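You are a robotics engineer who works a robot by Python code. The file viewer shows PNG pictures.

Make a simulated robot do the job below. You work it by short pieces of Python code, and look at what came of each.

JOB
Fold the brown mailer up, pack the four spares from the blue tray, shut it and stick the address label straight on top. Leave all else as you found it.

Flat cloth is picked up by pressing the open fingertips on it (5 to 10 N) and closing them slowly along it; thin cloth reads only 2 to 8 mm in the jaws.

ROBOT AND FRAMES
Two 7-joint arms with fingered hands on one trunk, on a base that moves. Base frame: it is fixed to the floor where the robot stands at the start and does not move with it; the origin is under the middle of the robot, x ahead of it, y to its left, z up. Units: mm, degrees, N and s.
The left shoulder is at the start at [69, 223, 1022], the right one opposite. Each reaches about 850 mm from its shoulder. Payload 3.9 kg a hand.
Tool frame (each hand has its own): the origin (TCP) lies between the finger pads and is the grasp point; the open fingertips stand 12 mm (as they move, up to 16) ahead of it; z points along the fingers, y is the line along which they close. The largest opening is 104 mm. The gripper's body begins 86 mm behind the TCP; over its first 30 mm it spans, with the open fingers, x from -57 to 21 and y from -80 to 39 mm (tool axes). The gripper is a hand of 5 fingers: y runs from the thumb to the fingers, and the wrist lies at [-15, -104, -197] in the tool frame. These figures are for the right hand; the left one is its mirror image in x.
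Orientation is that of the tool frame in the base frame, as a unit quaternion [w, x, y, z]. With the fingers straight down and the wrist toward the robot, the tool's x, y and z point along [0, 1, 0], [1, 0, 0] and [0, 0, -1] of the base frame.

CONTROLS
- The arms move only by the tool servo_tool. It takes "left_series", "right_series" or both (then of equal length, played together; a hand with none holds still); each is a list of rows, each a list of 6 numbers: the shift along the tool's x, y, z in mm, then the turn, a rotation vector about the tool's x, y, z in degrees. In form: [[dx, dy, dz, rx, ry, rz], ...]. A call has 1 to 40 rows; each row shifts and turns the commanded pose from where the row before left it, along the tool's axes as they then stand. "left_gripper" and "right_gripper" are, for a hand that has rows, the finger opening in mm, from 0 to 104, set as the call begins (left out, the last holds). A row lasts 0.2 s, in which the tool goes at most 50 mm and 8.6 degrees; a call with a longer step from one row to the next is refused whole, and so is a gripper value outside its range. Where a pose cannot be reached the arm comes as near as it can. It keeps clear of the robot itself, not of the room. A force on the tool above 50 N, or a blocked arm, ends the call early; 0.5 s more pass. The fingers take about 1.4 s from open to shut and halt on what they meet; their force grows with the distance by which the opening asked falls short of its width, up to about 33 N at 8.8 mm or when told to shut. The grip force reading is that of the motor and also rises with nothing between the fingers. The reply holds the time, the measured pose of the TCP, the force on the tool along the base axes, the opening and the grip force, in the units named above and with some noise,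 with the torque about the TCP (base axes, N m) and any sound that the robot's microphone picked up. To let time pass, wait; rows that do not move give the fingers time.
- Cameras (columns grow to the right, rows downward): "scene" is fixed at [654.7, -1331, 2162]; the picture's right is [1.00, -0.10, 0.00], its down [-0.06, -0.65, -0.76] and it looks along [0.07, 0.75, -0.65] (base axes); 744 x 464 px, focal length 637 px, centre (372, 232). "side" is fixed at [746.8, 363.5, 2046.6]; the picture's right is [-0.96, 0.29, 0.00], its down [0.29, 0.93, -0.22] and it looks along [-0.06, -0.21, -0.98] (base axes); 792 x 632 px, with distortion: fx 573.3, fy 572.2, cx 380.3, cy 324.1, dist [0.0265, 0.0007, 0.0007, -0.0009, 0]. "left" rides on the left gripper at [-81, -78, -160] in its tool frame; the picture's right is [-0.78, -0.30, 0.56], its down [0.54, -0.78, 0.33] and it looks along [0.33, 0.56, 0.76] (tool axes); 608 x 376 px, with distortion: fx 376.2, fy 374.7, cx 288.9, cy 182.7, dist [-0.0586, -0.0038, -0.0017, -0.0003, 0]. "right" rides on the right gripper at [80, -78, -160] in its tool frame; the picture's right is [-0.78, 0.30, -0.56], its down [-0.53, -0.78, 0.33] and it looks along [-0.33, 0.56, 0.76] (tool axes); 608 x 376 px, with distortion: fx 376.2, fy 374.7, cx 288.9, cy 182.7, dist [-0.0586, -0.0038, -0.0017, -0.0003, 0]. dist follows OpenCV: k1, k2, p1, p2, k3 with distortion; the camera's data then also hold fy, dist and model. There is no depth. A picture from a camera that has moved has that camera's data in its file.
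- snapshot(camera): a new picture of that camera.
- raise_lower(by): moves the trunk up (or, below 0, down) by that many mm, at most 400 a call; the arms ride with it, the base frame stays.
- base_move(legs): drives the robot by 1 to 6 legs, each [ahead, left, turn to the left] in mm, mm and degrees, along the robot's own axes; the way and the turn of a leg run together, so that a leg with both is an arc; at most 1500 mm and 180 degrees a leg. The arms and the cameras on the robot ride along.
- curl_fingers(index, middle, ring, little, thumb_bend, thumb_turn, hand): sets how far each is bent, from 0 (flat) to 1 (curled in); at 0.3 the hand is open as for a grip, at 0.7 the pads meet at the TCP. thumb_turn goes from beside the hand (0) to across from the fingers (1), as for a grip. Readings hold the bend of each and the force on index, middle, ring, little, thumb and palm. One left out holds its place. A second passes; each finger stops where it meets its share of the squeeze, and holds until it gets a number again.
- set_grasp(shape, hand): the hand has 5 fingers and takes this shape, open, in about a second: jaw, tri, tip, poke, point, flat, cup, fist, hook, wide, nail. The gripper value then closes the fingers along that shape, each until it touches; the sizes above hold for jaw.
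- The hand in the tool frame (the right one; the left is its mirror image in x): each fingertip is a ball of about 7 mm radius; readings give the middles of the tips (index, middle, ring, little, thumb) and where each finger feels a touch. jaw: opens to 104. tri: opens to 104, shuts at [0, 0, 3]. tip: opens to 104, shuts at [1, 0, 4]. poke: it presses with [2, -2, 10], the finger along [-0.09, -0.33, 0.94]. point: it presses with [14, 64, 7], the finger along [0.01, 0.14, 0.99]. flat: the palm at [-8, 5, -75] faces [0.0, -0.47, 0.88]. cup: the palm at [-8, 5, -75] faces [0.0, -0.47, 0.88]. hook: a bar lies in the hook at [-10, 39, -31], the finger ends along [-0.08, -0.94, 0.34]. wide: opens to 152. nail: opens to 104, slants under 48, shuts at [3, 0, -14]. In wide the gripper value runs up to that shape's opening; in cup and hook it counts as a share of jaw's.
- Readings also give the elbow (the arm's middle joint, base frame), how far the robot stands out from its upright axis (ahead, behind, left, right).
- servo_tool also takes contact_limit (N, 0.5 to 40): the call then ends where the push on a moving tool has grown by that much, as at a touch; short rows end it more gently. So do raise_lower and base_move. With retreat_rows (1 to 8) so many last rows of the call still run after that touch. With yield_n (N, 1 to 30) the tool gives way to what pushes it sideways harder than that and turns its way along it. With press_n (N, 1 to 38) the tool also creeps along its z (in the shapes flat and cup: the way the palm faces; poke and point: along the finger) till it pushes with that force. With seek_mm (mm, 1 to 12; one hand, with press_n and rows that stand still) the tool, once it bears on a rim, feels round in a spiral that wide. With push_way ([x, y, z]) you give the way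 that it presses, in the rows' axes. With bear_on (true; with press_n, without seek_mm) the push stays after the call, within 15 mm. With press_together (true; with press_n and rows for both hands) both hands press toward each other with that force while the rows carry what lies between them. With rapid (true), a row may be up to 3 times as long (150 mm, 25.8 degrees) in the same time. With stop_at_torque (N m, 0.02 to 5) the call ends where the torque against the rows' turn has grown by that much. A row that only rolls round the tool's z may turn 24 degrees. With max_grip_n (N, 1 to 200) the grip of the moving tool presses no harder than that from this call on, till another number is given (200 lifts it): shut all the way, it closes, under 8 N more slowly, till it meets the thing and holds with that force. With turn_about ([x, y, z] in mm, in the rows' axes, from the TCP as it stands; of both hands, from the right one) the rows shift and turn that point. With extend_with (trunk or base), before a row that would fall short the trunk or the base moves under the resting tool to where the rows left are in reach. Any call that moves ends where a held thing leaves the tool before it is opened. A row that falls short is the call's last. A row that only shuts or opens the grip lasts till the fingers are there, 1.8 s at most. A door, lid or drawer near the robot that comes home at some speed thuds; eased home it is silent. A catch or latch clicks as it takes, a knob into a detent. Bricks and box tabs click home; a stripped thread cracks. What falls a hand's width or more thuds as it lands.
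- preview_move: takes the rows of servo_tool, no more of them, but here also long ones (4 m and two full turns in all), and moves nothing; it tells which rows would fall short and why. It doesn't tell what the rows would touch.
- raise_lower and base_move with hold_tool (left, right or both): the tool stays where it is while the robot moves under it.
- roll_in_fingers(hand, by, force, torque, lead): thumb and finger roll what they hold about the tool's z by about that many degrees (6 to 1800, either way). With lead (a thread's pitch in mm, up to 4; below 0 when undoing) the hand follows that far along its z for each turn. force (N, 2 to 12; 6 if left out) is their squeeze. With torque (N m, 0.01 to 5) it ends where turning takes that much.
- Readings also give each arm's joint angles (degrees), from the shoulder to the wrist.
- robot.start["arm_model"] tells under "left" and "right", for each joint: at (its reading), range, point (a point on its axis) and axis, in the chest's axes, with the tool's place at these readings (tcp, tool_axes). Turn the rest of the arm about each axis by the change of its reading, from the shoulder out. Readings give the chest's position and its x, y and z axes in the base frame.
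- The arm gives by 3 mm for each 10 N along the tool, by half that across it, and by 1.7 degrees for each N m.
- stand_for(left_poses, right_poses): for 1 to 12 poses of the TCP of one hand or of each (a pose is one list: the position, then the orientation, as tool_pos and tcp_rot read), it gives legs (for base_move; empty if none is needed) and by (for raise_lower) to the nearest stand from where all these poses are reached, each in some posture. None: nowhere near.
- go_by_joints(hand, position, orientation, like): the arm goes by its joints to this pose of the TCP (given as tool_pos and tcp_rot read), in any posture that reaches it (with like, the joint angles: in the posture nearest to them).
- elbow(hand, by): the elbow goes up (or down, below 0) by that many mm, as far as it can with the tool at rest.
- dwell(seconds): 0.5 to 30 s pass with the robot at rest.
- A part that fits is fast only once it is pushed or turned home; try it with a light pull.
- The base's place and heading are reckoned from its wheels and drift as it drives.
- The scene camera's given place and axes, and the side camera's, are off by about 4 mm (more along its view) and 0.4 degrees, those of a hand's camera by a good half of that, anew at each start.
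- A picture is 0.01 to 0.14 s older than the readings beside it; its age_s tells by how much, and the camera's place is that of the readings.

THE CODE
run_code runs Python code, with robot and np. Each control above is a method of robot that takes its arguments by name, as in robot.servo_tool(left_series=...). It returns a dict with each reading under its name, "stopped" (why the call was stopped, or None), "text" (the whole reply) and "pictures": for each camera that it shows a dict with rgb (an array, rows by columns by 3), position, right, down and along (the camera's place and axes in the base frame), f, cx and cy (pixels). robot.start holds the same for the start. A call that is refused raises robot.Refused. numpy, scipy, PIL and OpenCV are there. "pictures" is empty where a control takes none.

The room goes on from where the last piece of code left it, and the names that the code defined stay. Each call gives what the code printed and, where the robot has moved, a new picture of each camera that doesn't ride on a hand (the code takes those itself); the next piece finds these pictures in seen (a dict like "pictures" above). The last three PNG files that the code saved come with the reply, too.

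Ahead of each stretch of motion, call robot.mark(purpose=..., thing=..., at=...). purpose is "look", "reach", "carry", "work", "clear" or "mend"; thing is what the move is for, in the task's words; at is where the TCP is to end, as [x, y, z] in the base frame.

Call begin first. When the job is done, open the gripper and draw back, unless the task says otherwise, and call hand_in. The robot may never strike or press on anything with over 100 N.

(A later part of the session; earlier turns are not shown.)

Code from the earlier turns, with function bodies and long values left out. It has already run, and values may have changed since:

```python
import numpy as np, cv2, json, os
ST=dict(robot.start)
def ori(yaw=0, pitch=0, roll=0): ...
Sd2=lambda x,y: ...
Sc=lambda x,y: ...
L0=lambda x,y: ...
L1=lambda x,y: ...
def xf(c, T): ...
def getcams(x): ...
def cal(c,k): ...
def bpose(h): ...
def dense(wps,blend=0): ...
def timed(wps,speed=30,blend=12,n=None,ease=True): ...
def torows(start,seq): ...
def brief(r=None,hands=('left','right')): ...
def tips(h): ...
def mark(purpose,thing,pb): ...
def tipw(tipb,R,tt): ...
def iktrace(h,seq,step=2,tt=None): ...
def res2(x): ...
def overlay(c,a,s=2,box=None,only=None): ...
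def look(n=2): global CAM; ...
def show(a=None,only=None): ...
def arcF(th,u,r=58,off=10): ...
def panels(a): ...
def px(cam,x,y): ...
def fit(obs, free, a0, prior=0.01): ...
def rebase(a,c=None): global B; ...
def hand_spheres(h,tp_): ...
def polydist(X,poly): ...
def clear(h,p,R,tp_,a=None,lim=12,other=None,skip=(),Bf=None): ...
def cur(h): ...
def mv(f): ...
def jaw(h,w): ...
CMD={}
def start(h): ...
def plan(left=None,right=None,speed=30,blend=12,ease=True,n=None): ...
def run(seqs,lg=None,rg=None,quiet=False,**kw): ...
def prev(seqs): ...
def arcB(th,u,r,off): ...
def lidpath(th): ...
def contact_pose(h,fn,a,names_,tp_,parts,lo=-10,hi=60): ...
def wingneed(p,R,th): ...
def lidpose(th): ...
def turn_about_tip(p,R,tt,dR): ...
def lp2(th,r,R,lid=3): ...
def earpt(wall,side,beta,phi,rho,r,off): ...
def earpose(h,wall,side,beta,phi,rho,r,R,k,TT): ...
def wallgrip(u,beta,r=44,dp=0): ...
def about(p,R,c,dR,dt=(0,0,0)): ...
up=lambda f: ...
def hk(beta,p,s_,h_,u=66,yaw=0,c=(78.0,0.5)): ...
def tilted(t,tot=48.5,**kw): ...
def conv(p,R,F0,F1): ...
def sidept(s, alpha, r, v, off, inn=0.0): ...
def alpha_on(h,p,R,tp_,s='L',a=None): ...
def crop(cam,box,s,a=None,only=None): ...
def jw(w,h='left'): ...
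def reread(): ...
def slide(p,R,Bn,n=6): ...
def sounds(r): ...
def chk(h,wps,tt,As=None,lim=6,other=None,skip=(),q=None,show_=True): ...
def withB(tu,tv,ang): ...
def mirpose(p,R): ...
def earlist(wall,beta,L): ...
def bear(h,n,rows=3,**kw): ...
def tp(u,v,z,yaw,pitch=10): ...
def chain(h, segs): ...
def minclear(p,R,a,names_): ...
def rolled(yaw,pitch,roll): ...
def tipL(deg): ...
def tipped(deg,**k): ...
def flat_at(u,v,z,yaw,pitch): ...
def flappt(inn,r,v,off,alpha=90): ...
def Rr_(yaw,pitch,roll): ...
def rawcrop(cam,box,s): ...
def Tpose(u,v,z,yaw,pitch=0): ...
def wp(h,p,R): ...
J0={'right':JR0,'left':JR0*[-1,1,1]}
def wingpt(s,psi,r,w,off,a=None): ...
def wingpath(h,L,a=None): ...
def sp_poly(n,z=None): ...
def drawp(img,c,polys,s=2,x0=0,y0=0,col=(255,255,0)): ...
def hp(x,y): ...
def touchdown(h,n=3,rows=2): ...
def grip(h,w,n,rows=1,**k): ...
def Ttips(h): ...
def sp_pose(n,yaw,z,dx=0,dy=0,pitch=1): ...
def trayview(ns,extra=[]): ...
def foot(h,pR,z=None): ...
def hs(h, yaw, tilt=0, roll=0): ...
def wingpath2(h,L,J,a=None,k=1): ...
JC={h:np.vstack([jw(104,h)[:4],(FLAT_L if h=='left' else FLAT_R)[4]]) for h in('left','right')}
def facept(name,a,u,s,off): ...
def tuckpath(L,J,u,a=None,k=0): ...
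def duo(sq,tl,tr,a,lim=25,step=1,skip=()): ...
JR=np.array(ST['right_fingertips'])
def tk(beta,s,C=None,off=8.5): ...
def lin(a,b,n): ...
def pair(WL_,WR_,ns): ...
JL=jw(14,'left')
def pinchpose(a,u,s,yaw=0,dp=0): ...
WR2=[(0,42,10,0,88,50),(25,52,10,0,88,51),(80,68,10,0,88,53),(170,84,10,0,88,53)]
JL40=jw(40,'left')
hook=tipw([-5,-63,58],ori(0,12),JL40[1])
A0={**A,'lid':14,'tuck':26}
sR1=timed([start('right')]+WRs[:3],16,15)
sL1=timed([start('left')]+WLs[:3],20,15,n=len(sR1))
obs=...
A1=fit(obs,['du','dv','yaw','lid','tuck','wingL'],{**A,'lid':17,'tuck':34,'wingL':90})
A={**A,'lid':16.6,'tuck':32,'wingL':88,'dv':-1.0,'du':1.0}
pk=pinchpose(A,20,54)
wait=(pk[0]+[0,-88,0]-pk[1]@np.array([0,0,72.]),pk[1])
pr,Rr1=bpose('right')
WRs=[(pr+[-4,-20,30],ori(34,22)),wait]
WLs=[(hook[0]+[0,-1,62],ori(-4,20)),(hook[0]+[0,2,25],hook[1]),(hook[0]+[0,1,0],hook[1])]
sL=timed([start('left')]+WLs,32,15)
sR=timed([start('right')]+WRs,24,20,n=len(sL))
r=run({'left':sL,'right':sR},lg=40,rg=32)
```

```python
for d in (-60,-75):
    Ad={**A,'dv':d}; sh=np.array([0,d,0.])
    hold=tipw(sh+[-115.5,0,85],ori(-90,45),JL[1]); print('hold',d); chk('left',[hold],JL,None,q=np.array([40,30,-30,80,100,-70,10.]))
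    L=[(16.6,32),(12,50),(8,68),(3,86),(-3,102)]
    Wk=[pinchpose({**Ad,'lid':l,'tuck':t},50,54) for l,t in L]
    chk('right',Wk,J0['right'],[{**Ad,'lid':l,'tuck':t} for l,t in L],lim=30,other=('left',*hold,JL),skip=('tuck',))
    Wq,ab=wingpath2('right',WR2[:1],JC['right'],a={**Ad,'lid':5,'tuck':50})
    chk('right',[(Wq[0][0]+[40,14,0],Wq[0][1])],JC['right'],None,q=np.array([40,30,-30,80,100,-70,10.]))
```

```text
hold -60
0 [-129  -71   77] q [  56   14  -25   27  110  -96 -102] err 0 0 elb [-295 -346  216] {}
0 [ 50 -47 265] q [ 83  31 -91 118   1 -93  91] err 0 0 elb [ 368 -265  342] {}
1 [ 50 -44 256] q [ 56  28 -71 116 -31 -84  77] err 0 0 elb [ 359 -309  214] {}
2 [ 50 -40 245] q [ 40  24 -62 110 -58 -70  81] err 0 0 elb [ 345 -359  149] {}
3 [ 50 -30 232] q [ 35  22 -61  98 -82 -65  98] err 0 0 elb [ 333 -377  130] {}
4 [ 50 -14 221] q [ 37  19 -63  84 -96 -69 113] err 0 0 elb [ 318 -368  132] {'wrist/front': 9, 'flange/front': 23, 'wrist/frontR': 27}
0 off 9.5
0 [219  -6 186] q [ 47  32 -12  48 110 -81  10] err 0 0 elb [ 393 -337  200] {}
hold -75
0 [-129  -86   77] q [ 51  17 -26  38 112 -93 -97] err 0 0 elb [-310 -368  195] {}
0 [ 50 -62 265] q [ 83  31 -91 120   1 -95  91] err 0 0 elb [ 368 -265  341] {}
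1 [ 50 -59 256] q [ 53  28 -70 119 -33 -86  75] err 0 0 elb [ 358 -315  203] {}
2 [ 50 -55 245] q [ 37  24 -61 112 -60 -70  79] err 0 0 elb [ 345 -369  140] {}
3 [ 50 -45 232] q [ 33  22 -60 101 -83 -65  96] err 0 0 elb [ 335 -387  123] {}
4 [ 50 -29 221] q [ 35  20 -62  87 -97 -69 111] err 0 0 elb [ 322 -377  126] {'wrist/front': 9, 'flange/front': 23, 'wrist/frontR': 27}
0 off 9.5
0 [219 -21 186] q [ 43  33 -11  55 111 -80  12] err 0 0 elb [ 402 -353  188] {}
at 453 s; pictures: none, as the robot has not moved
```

```python
JLa=np.array(ST['left_fingertips']); pl,Rl1=bpose('left'); d=-76
Ad={**A,'dv':d}; sh=np.array([0,d,0.])
hold=tipw(sh+[-116.5,0,85],ori(-86,42),JLa[1]); print((JLa@hold[1].T+hold[0]).round(1))
W2=[(pl+[0,-78,22],Rl1),(pl+[-10,-76,52],ori(-6,16)),(np.array([-85,-175,112.]),ori(-40,28)),(np.array([-150,-128,105.]),ori(-74,38)),(hold[0]+[-6,0,16],hold[1])]
s=chain('left',[([(pl+[0,-84,0],Rl1)],16,5),(W2,34,22)])
for i,w in enumerate(s[6::2]): print(w[0].round(),clear('left',*w,JLa,Ad,lim=22,other=cur('right')))
ok=prev({'left':s})
if ok:
    mark('mend','brown mailer',pl+[0,-84,0])
    r=run({'left':s}); sounds(r)
look(2); show(Ad)
```

```text
[[-114.4  -91.7   85.4]
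 [-116.5  -76.    85. ]
 [-120.3  -58.9   88.3]
 [-127.3  -44.7   98.8]
 [-157.1  -88.7   49.2]]
[   8. -171.   56.] {'ring_tip/front': 4, 'middle_tip/front': 4, 'little_tip/front': 5, 'index_tip/front': 5, 'index/front': 10, 'little/front': 11}
[   7. -174.   66.] {'ring_tip/front': 2, 'middle_tip/front': 2, 'index_tip/front': 3, 'little_tip/front': 5, 'index/front': 11, 'ring/front': 16}
[  -7. -169.  104.] {}
[ -35. -171.  110.] {}
[ -64. -173.  111.] {}
[ -91. -170.  111.] {}
[-114. -154.  109.] {'thumb_tip/front': 15, 'thumb_tip/sideL': 15, 'thumb_tip/frontL': 17, 'thumb_tip/spineL': 17, 'thumb_tip/inL': 21}
[-137. -137.  106.] {'ring_tip/wingL': 20, 'ring/wingL': 20}
[-147. -109.   96.] {'ring_tip/wingL': 14, 'ring/wingL': 14, 'middle/wingL': 14, 'middle_tip/wingL': 15}
[-144.  -88.   86.] {'middle/wingL': 3, 'middle_tip/wingL': 4, 'ring_tip/wingL': 9, 'ring/wingL': 9, 'index_tip/sideL': 15, 'middle_tip/sideL': 15}
every row is in reach
  # left joints allow a turn about the tool's z of: [30.0, -260.0]
  # stops so far: 1, the hardest at 52 N
left p [-145.7  -89.2   84.9] F [-0.1  1.  -0.5] w 38.7 ff [0.0, 0.2, 0.0, 0.0, 0.0, 0.0] q [  84.   30. -129.   51.   24.   72.   55.]
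at 459 s; pictures: scene, side, a.png, b.png, c.png
```

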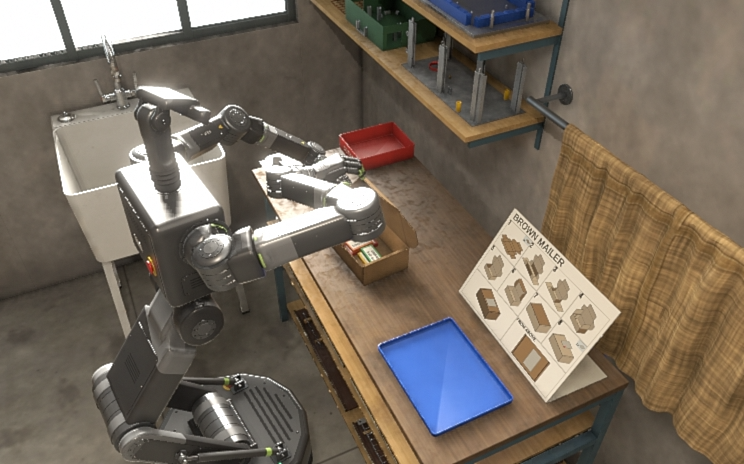

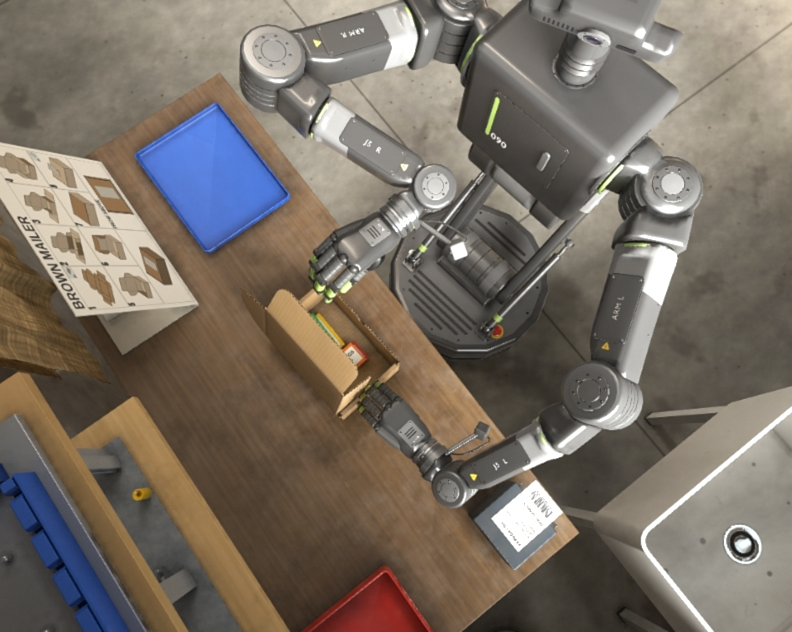

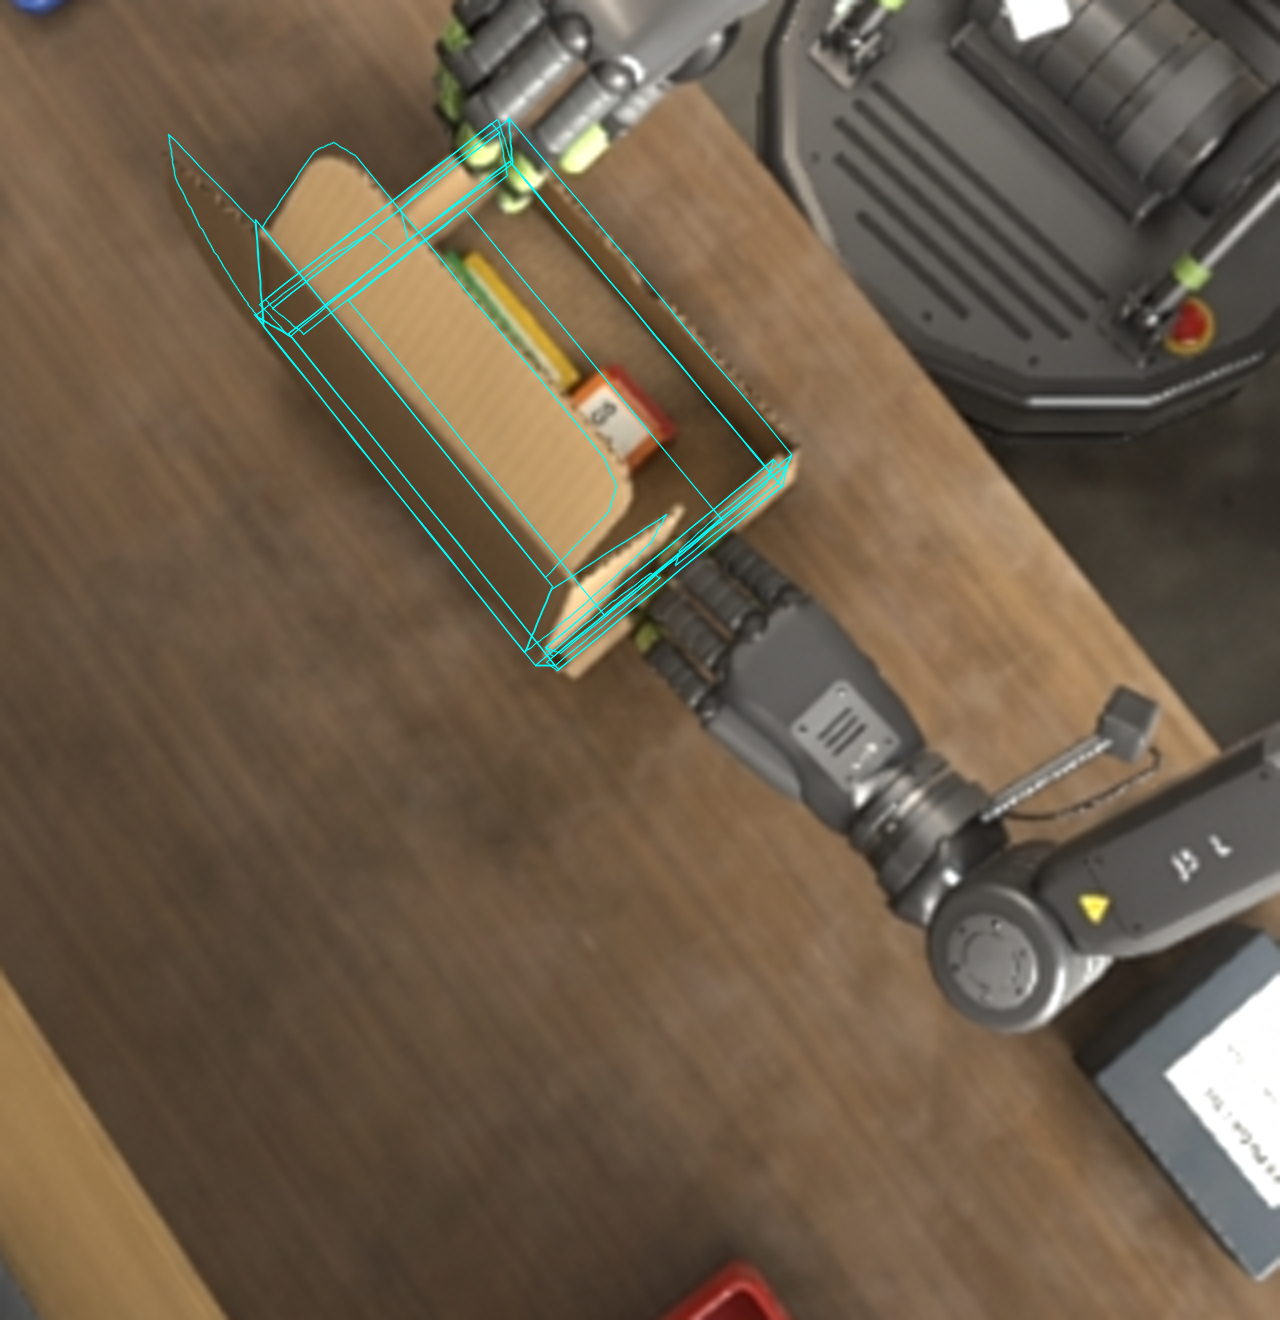

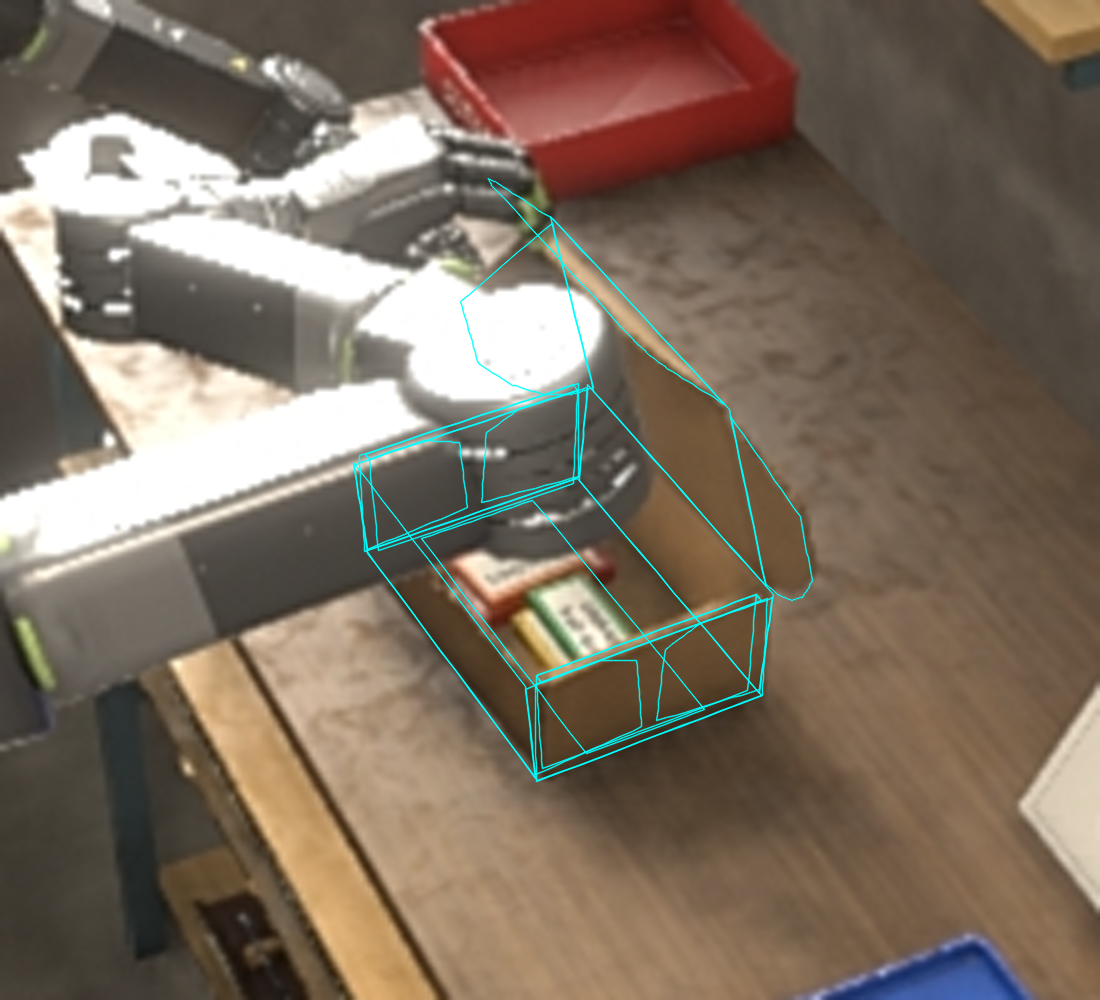

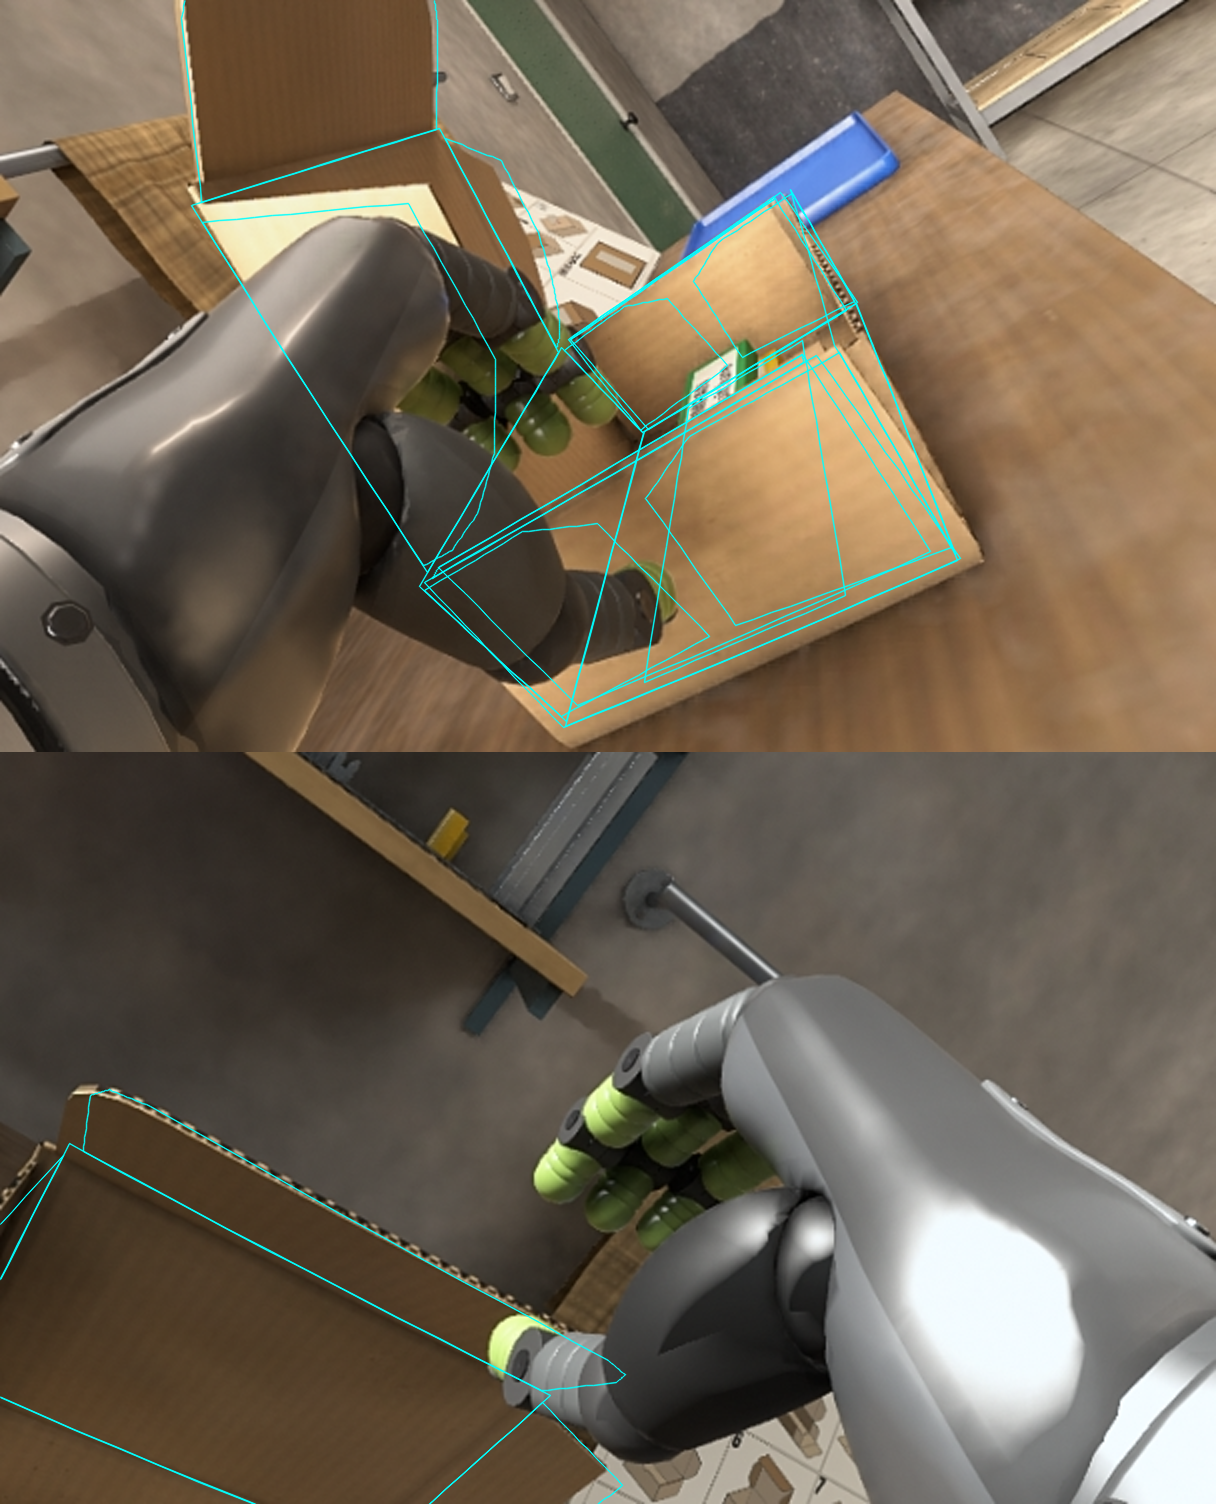

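```python
obs=[('side','front',3,797,452),('side','lid',3,572,590),('side','wingR',5,167,153),('side','lid',2,262,234),('side','tuck',(4,5),560,385),('side','tuck',(4,5),450,258),('scene','back',1,760,692),('scene','front',1,535,775),('scene','lid',2,729,406),('right','tuck',(4,5),300,1182),('right','lid',3,48,1148),('side','wingL',5,682,507),('left','lid',3,193,187),('left','lid',2,437,127),('left','wingL',5,429,186),('left','sideL',0,980,560),('left','sideL',3,567,745),('left','sideL',1,842,351)]
A1=fit(obs,['du','dv','yaw','lid','tuck','wingL'],{**Ad,'du':-6,'yaw':1})
show(A1); print(tips('left'))
```

```text
{'front': 85.5, 'du': -4.0, 'dv': -77.6, 'yaw': 1.9, 'back': 85.2, 'lid': 17.8, 'frontL': 90, 'frontR': 90, 'rx': 0, 'dz': 0, 'wingL': 91.8, 'backL': 90, 'ry': -0.2, 'sideL': 90, 'sideR': 90, 'inL': 180, 'spL': 0, 'wingR': 0, 'backR': 90, 'inR': 180, 'spR': 0, 'tuck': 26.7}
res [1.4 1.4 2.3 1.7 1.7 2.  1.9 0.4 1.7 0.6 4.9 1.1 4.1 1.  3.6 2.2 3.3 4. ]
[[-121.7  -93.   100.4]
 [-123.9  -77.3  100. ]
 [-127.7  -60.3  103.3]
 [-134.7  -46.   113.8]
 [-164.4  -90.1   64.2]]
at 459 s; pictures: a.png, b.png, c.png
```

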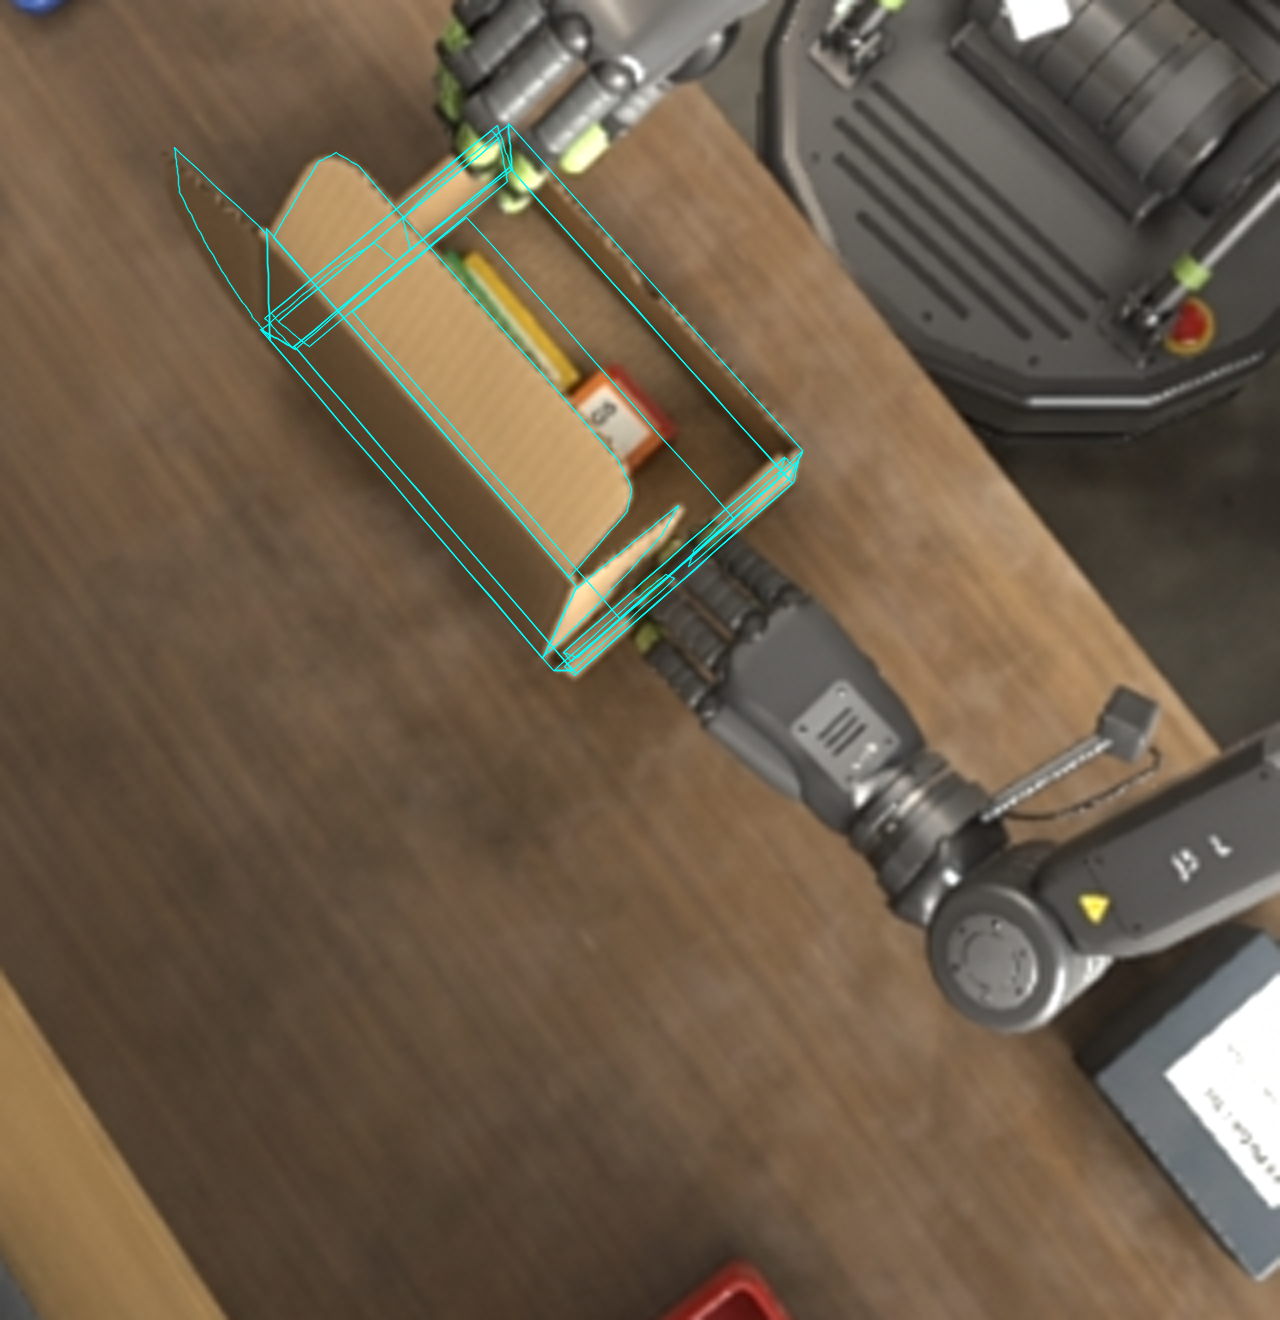

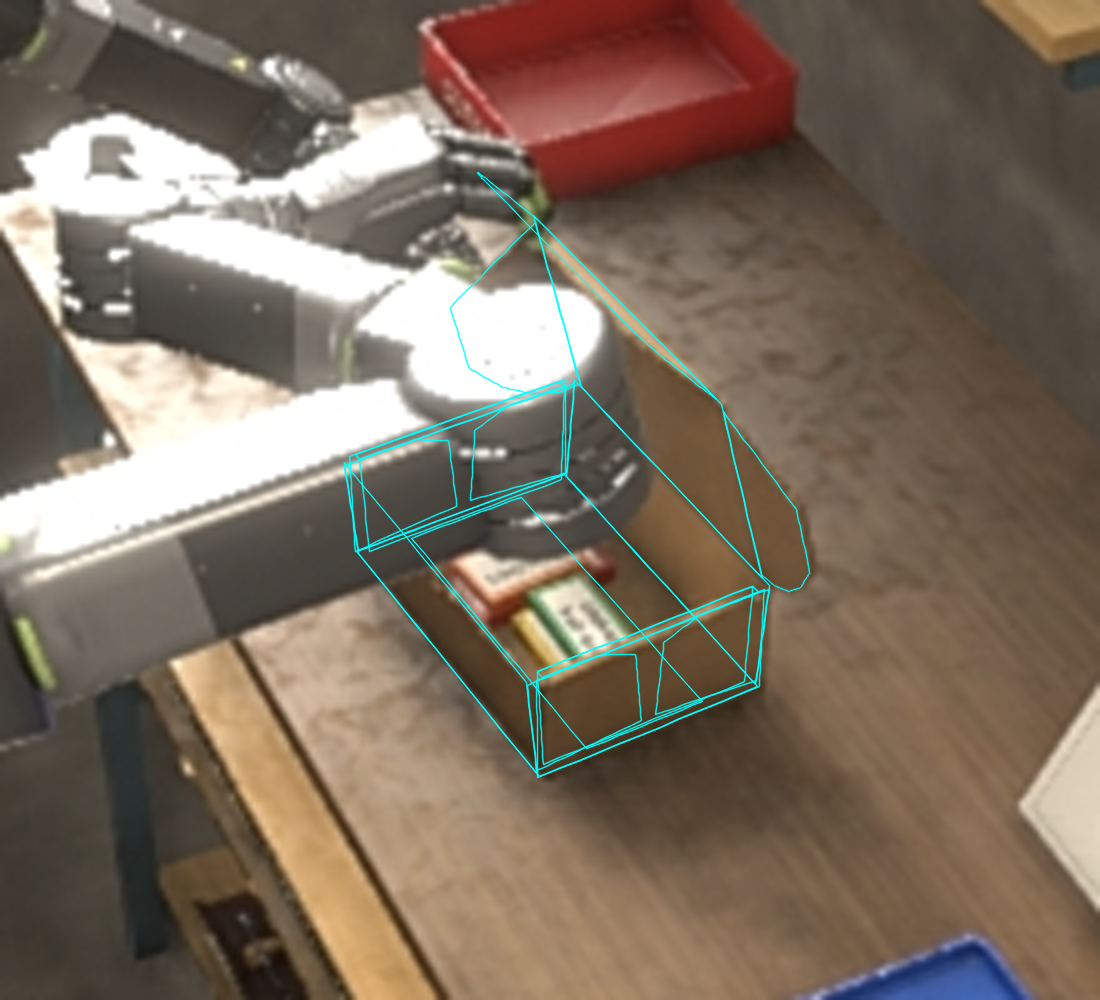

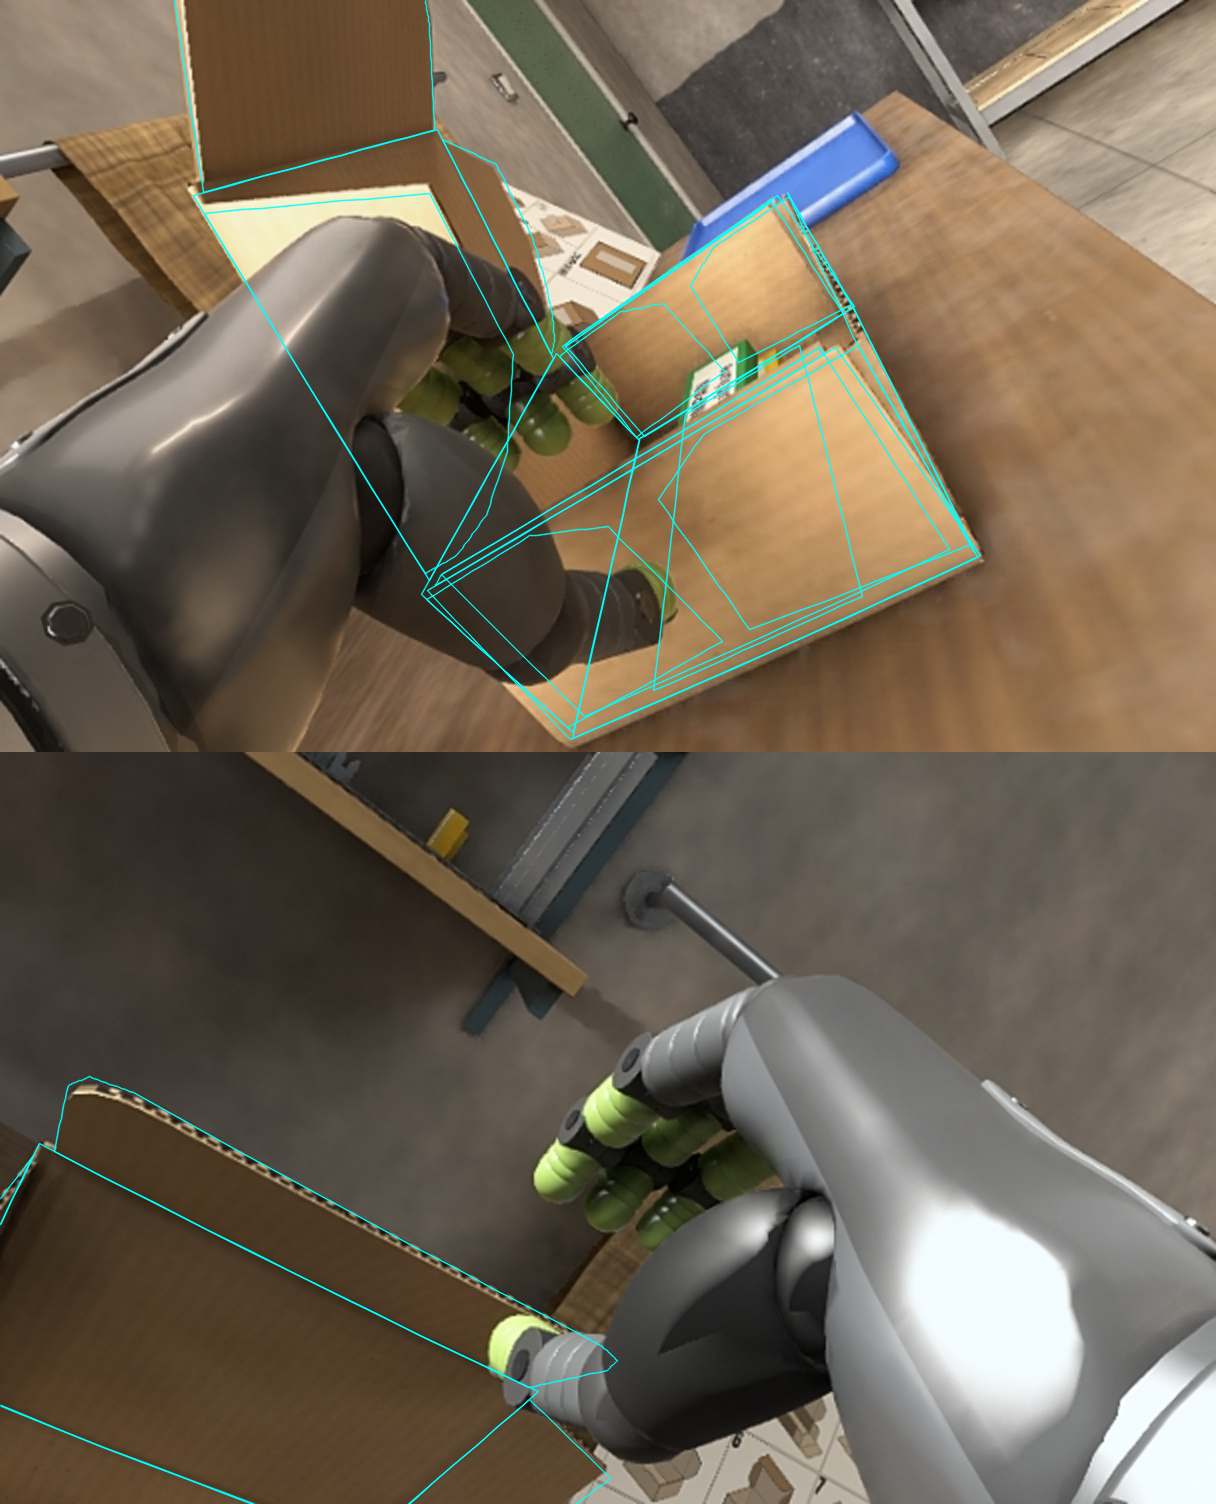

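```python
A=rebase({**A1,'du':-4.,'dv':-77.4,'yaw':1.5,'lid':17.3,'tuck':29,'wingL':90}); CMD.clear()
JLa=np.array(ST['left_fingertips']); print(tips('left'))
Rh=ori(-88,42); hold=tipw([-115.2,-3,87.5],Rh,(JLa[0]+JLa[1])/2); print((JLa@Rh.T+hold[0]).round(1))
mark('work','brown mailer',hold[0])
r=run(plan(left=[hold],n=3),quiet=True); print(tips('left'))
r=bear('left',18,5); brief(r,['left']); print(tips('left'))
look(1); show(A)
```

```text
frame [775.4 141.5 823.7] 24.5
[[-118.1  -12.5  100.4]
 [-119.9    3.2  100. ]
 [-123.2   20.4  103.3]
 [-129.9   34.8  113.8]
 [-160.7   -8.5   64.2]]
[[-114.4  -10.9   87.7]
 [-116.     4.9   87.3]
 [-119.2   22.1   90.6]
 [-125.6   36.6  101.1]
 [-157.    -6.4   51.5]]
[[-114.8   -9.8   88.5]
 [-116.5    6.    88.1]
 [-119.7   23.1   91.5]
 [-126.3   37.6  102. ]
 [-157.5   -5.5   52.4]]
  # left_mean force: [-1.83, 1.94, 10.48]
  # left_touch: [[-6.7, 27.1, 8.0], [10.6, 26.9, 9.0], -, -, -]
  # right_mean force: [-0.01, 0.05, -0.05]
  # left joints allow a turn about the tool's z of: [20.0, -250.0]
  # stops so far: 1, the hardest at 52 N
left p [-138.7   -3.3   65.1] F [-3.2 -2.2 17.8] w 41.0 ff [5.2, 12.2, 0.1, 0.0, 0.0, 0.0] q [  78.   27. -122.   43.   20.   76.   56.]
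[[-115.4   -9.2   81.6]
 [-114.8    8.3   83. ]
 [-120.3   24.8   84.3]
 [-127.1   39.2   94.8]
 [-156.9   -3.4   43.9]]
at 462 s; pictures: scene, side, a.png, b.png, c.png
```

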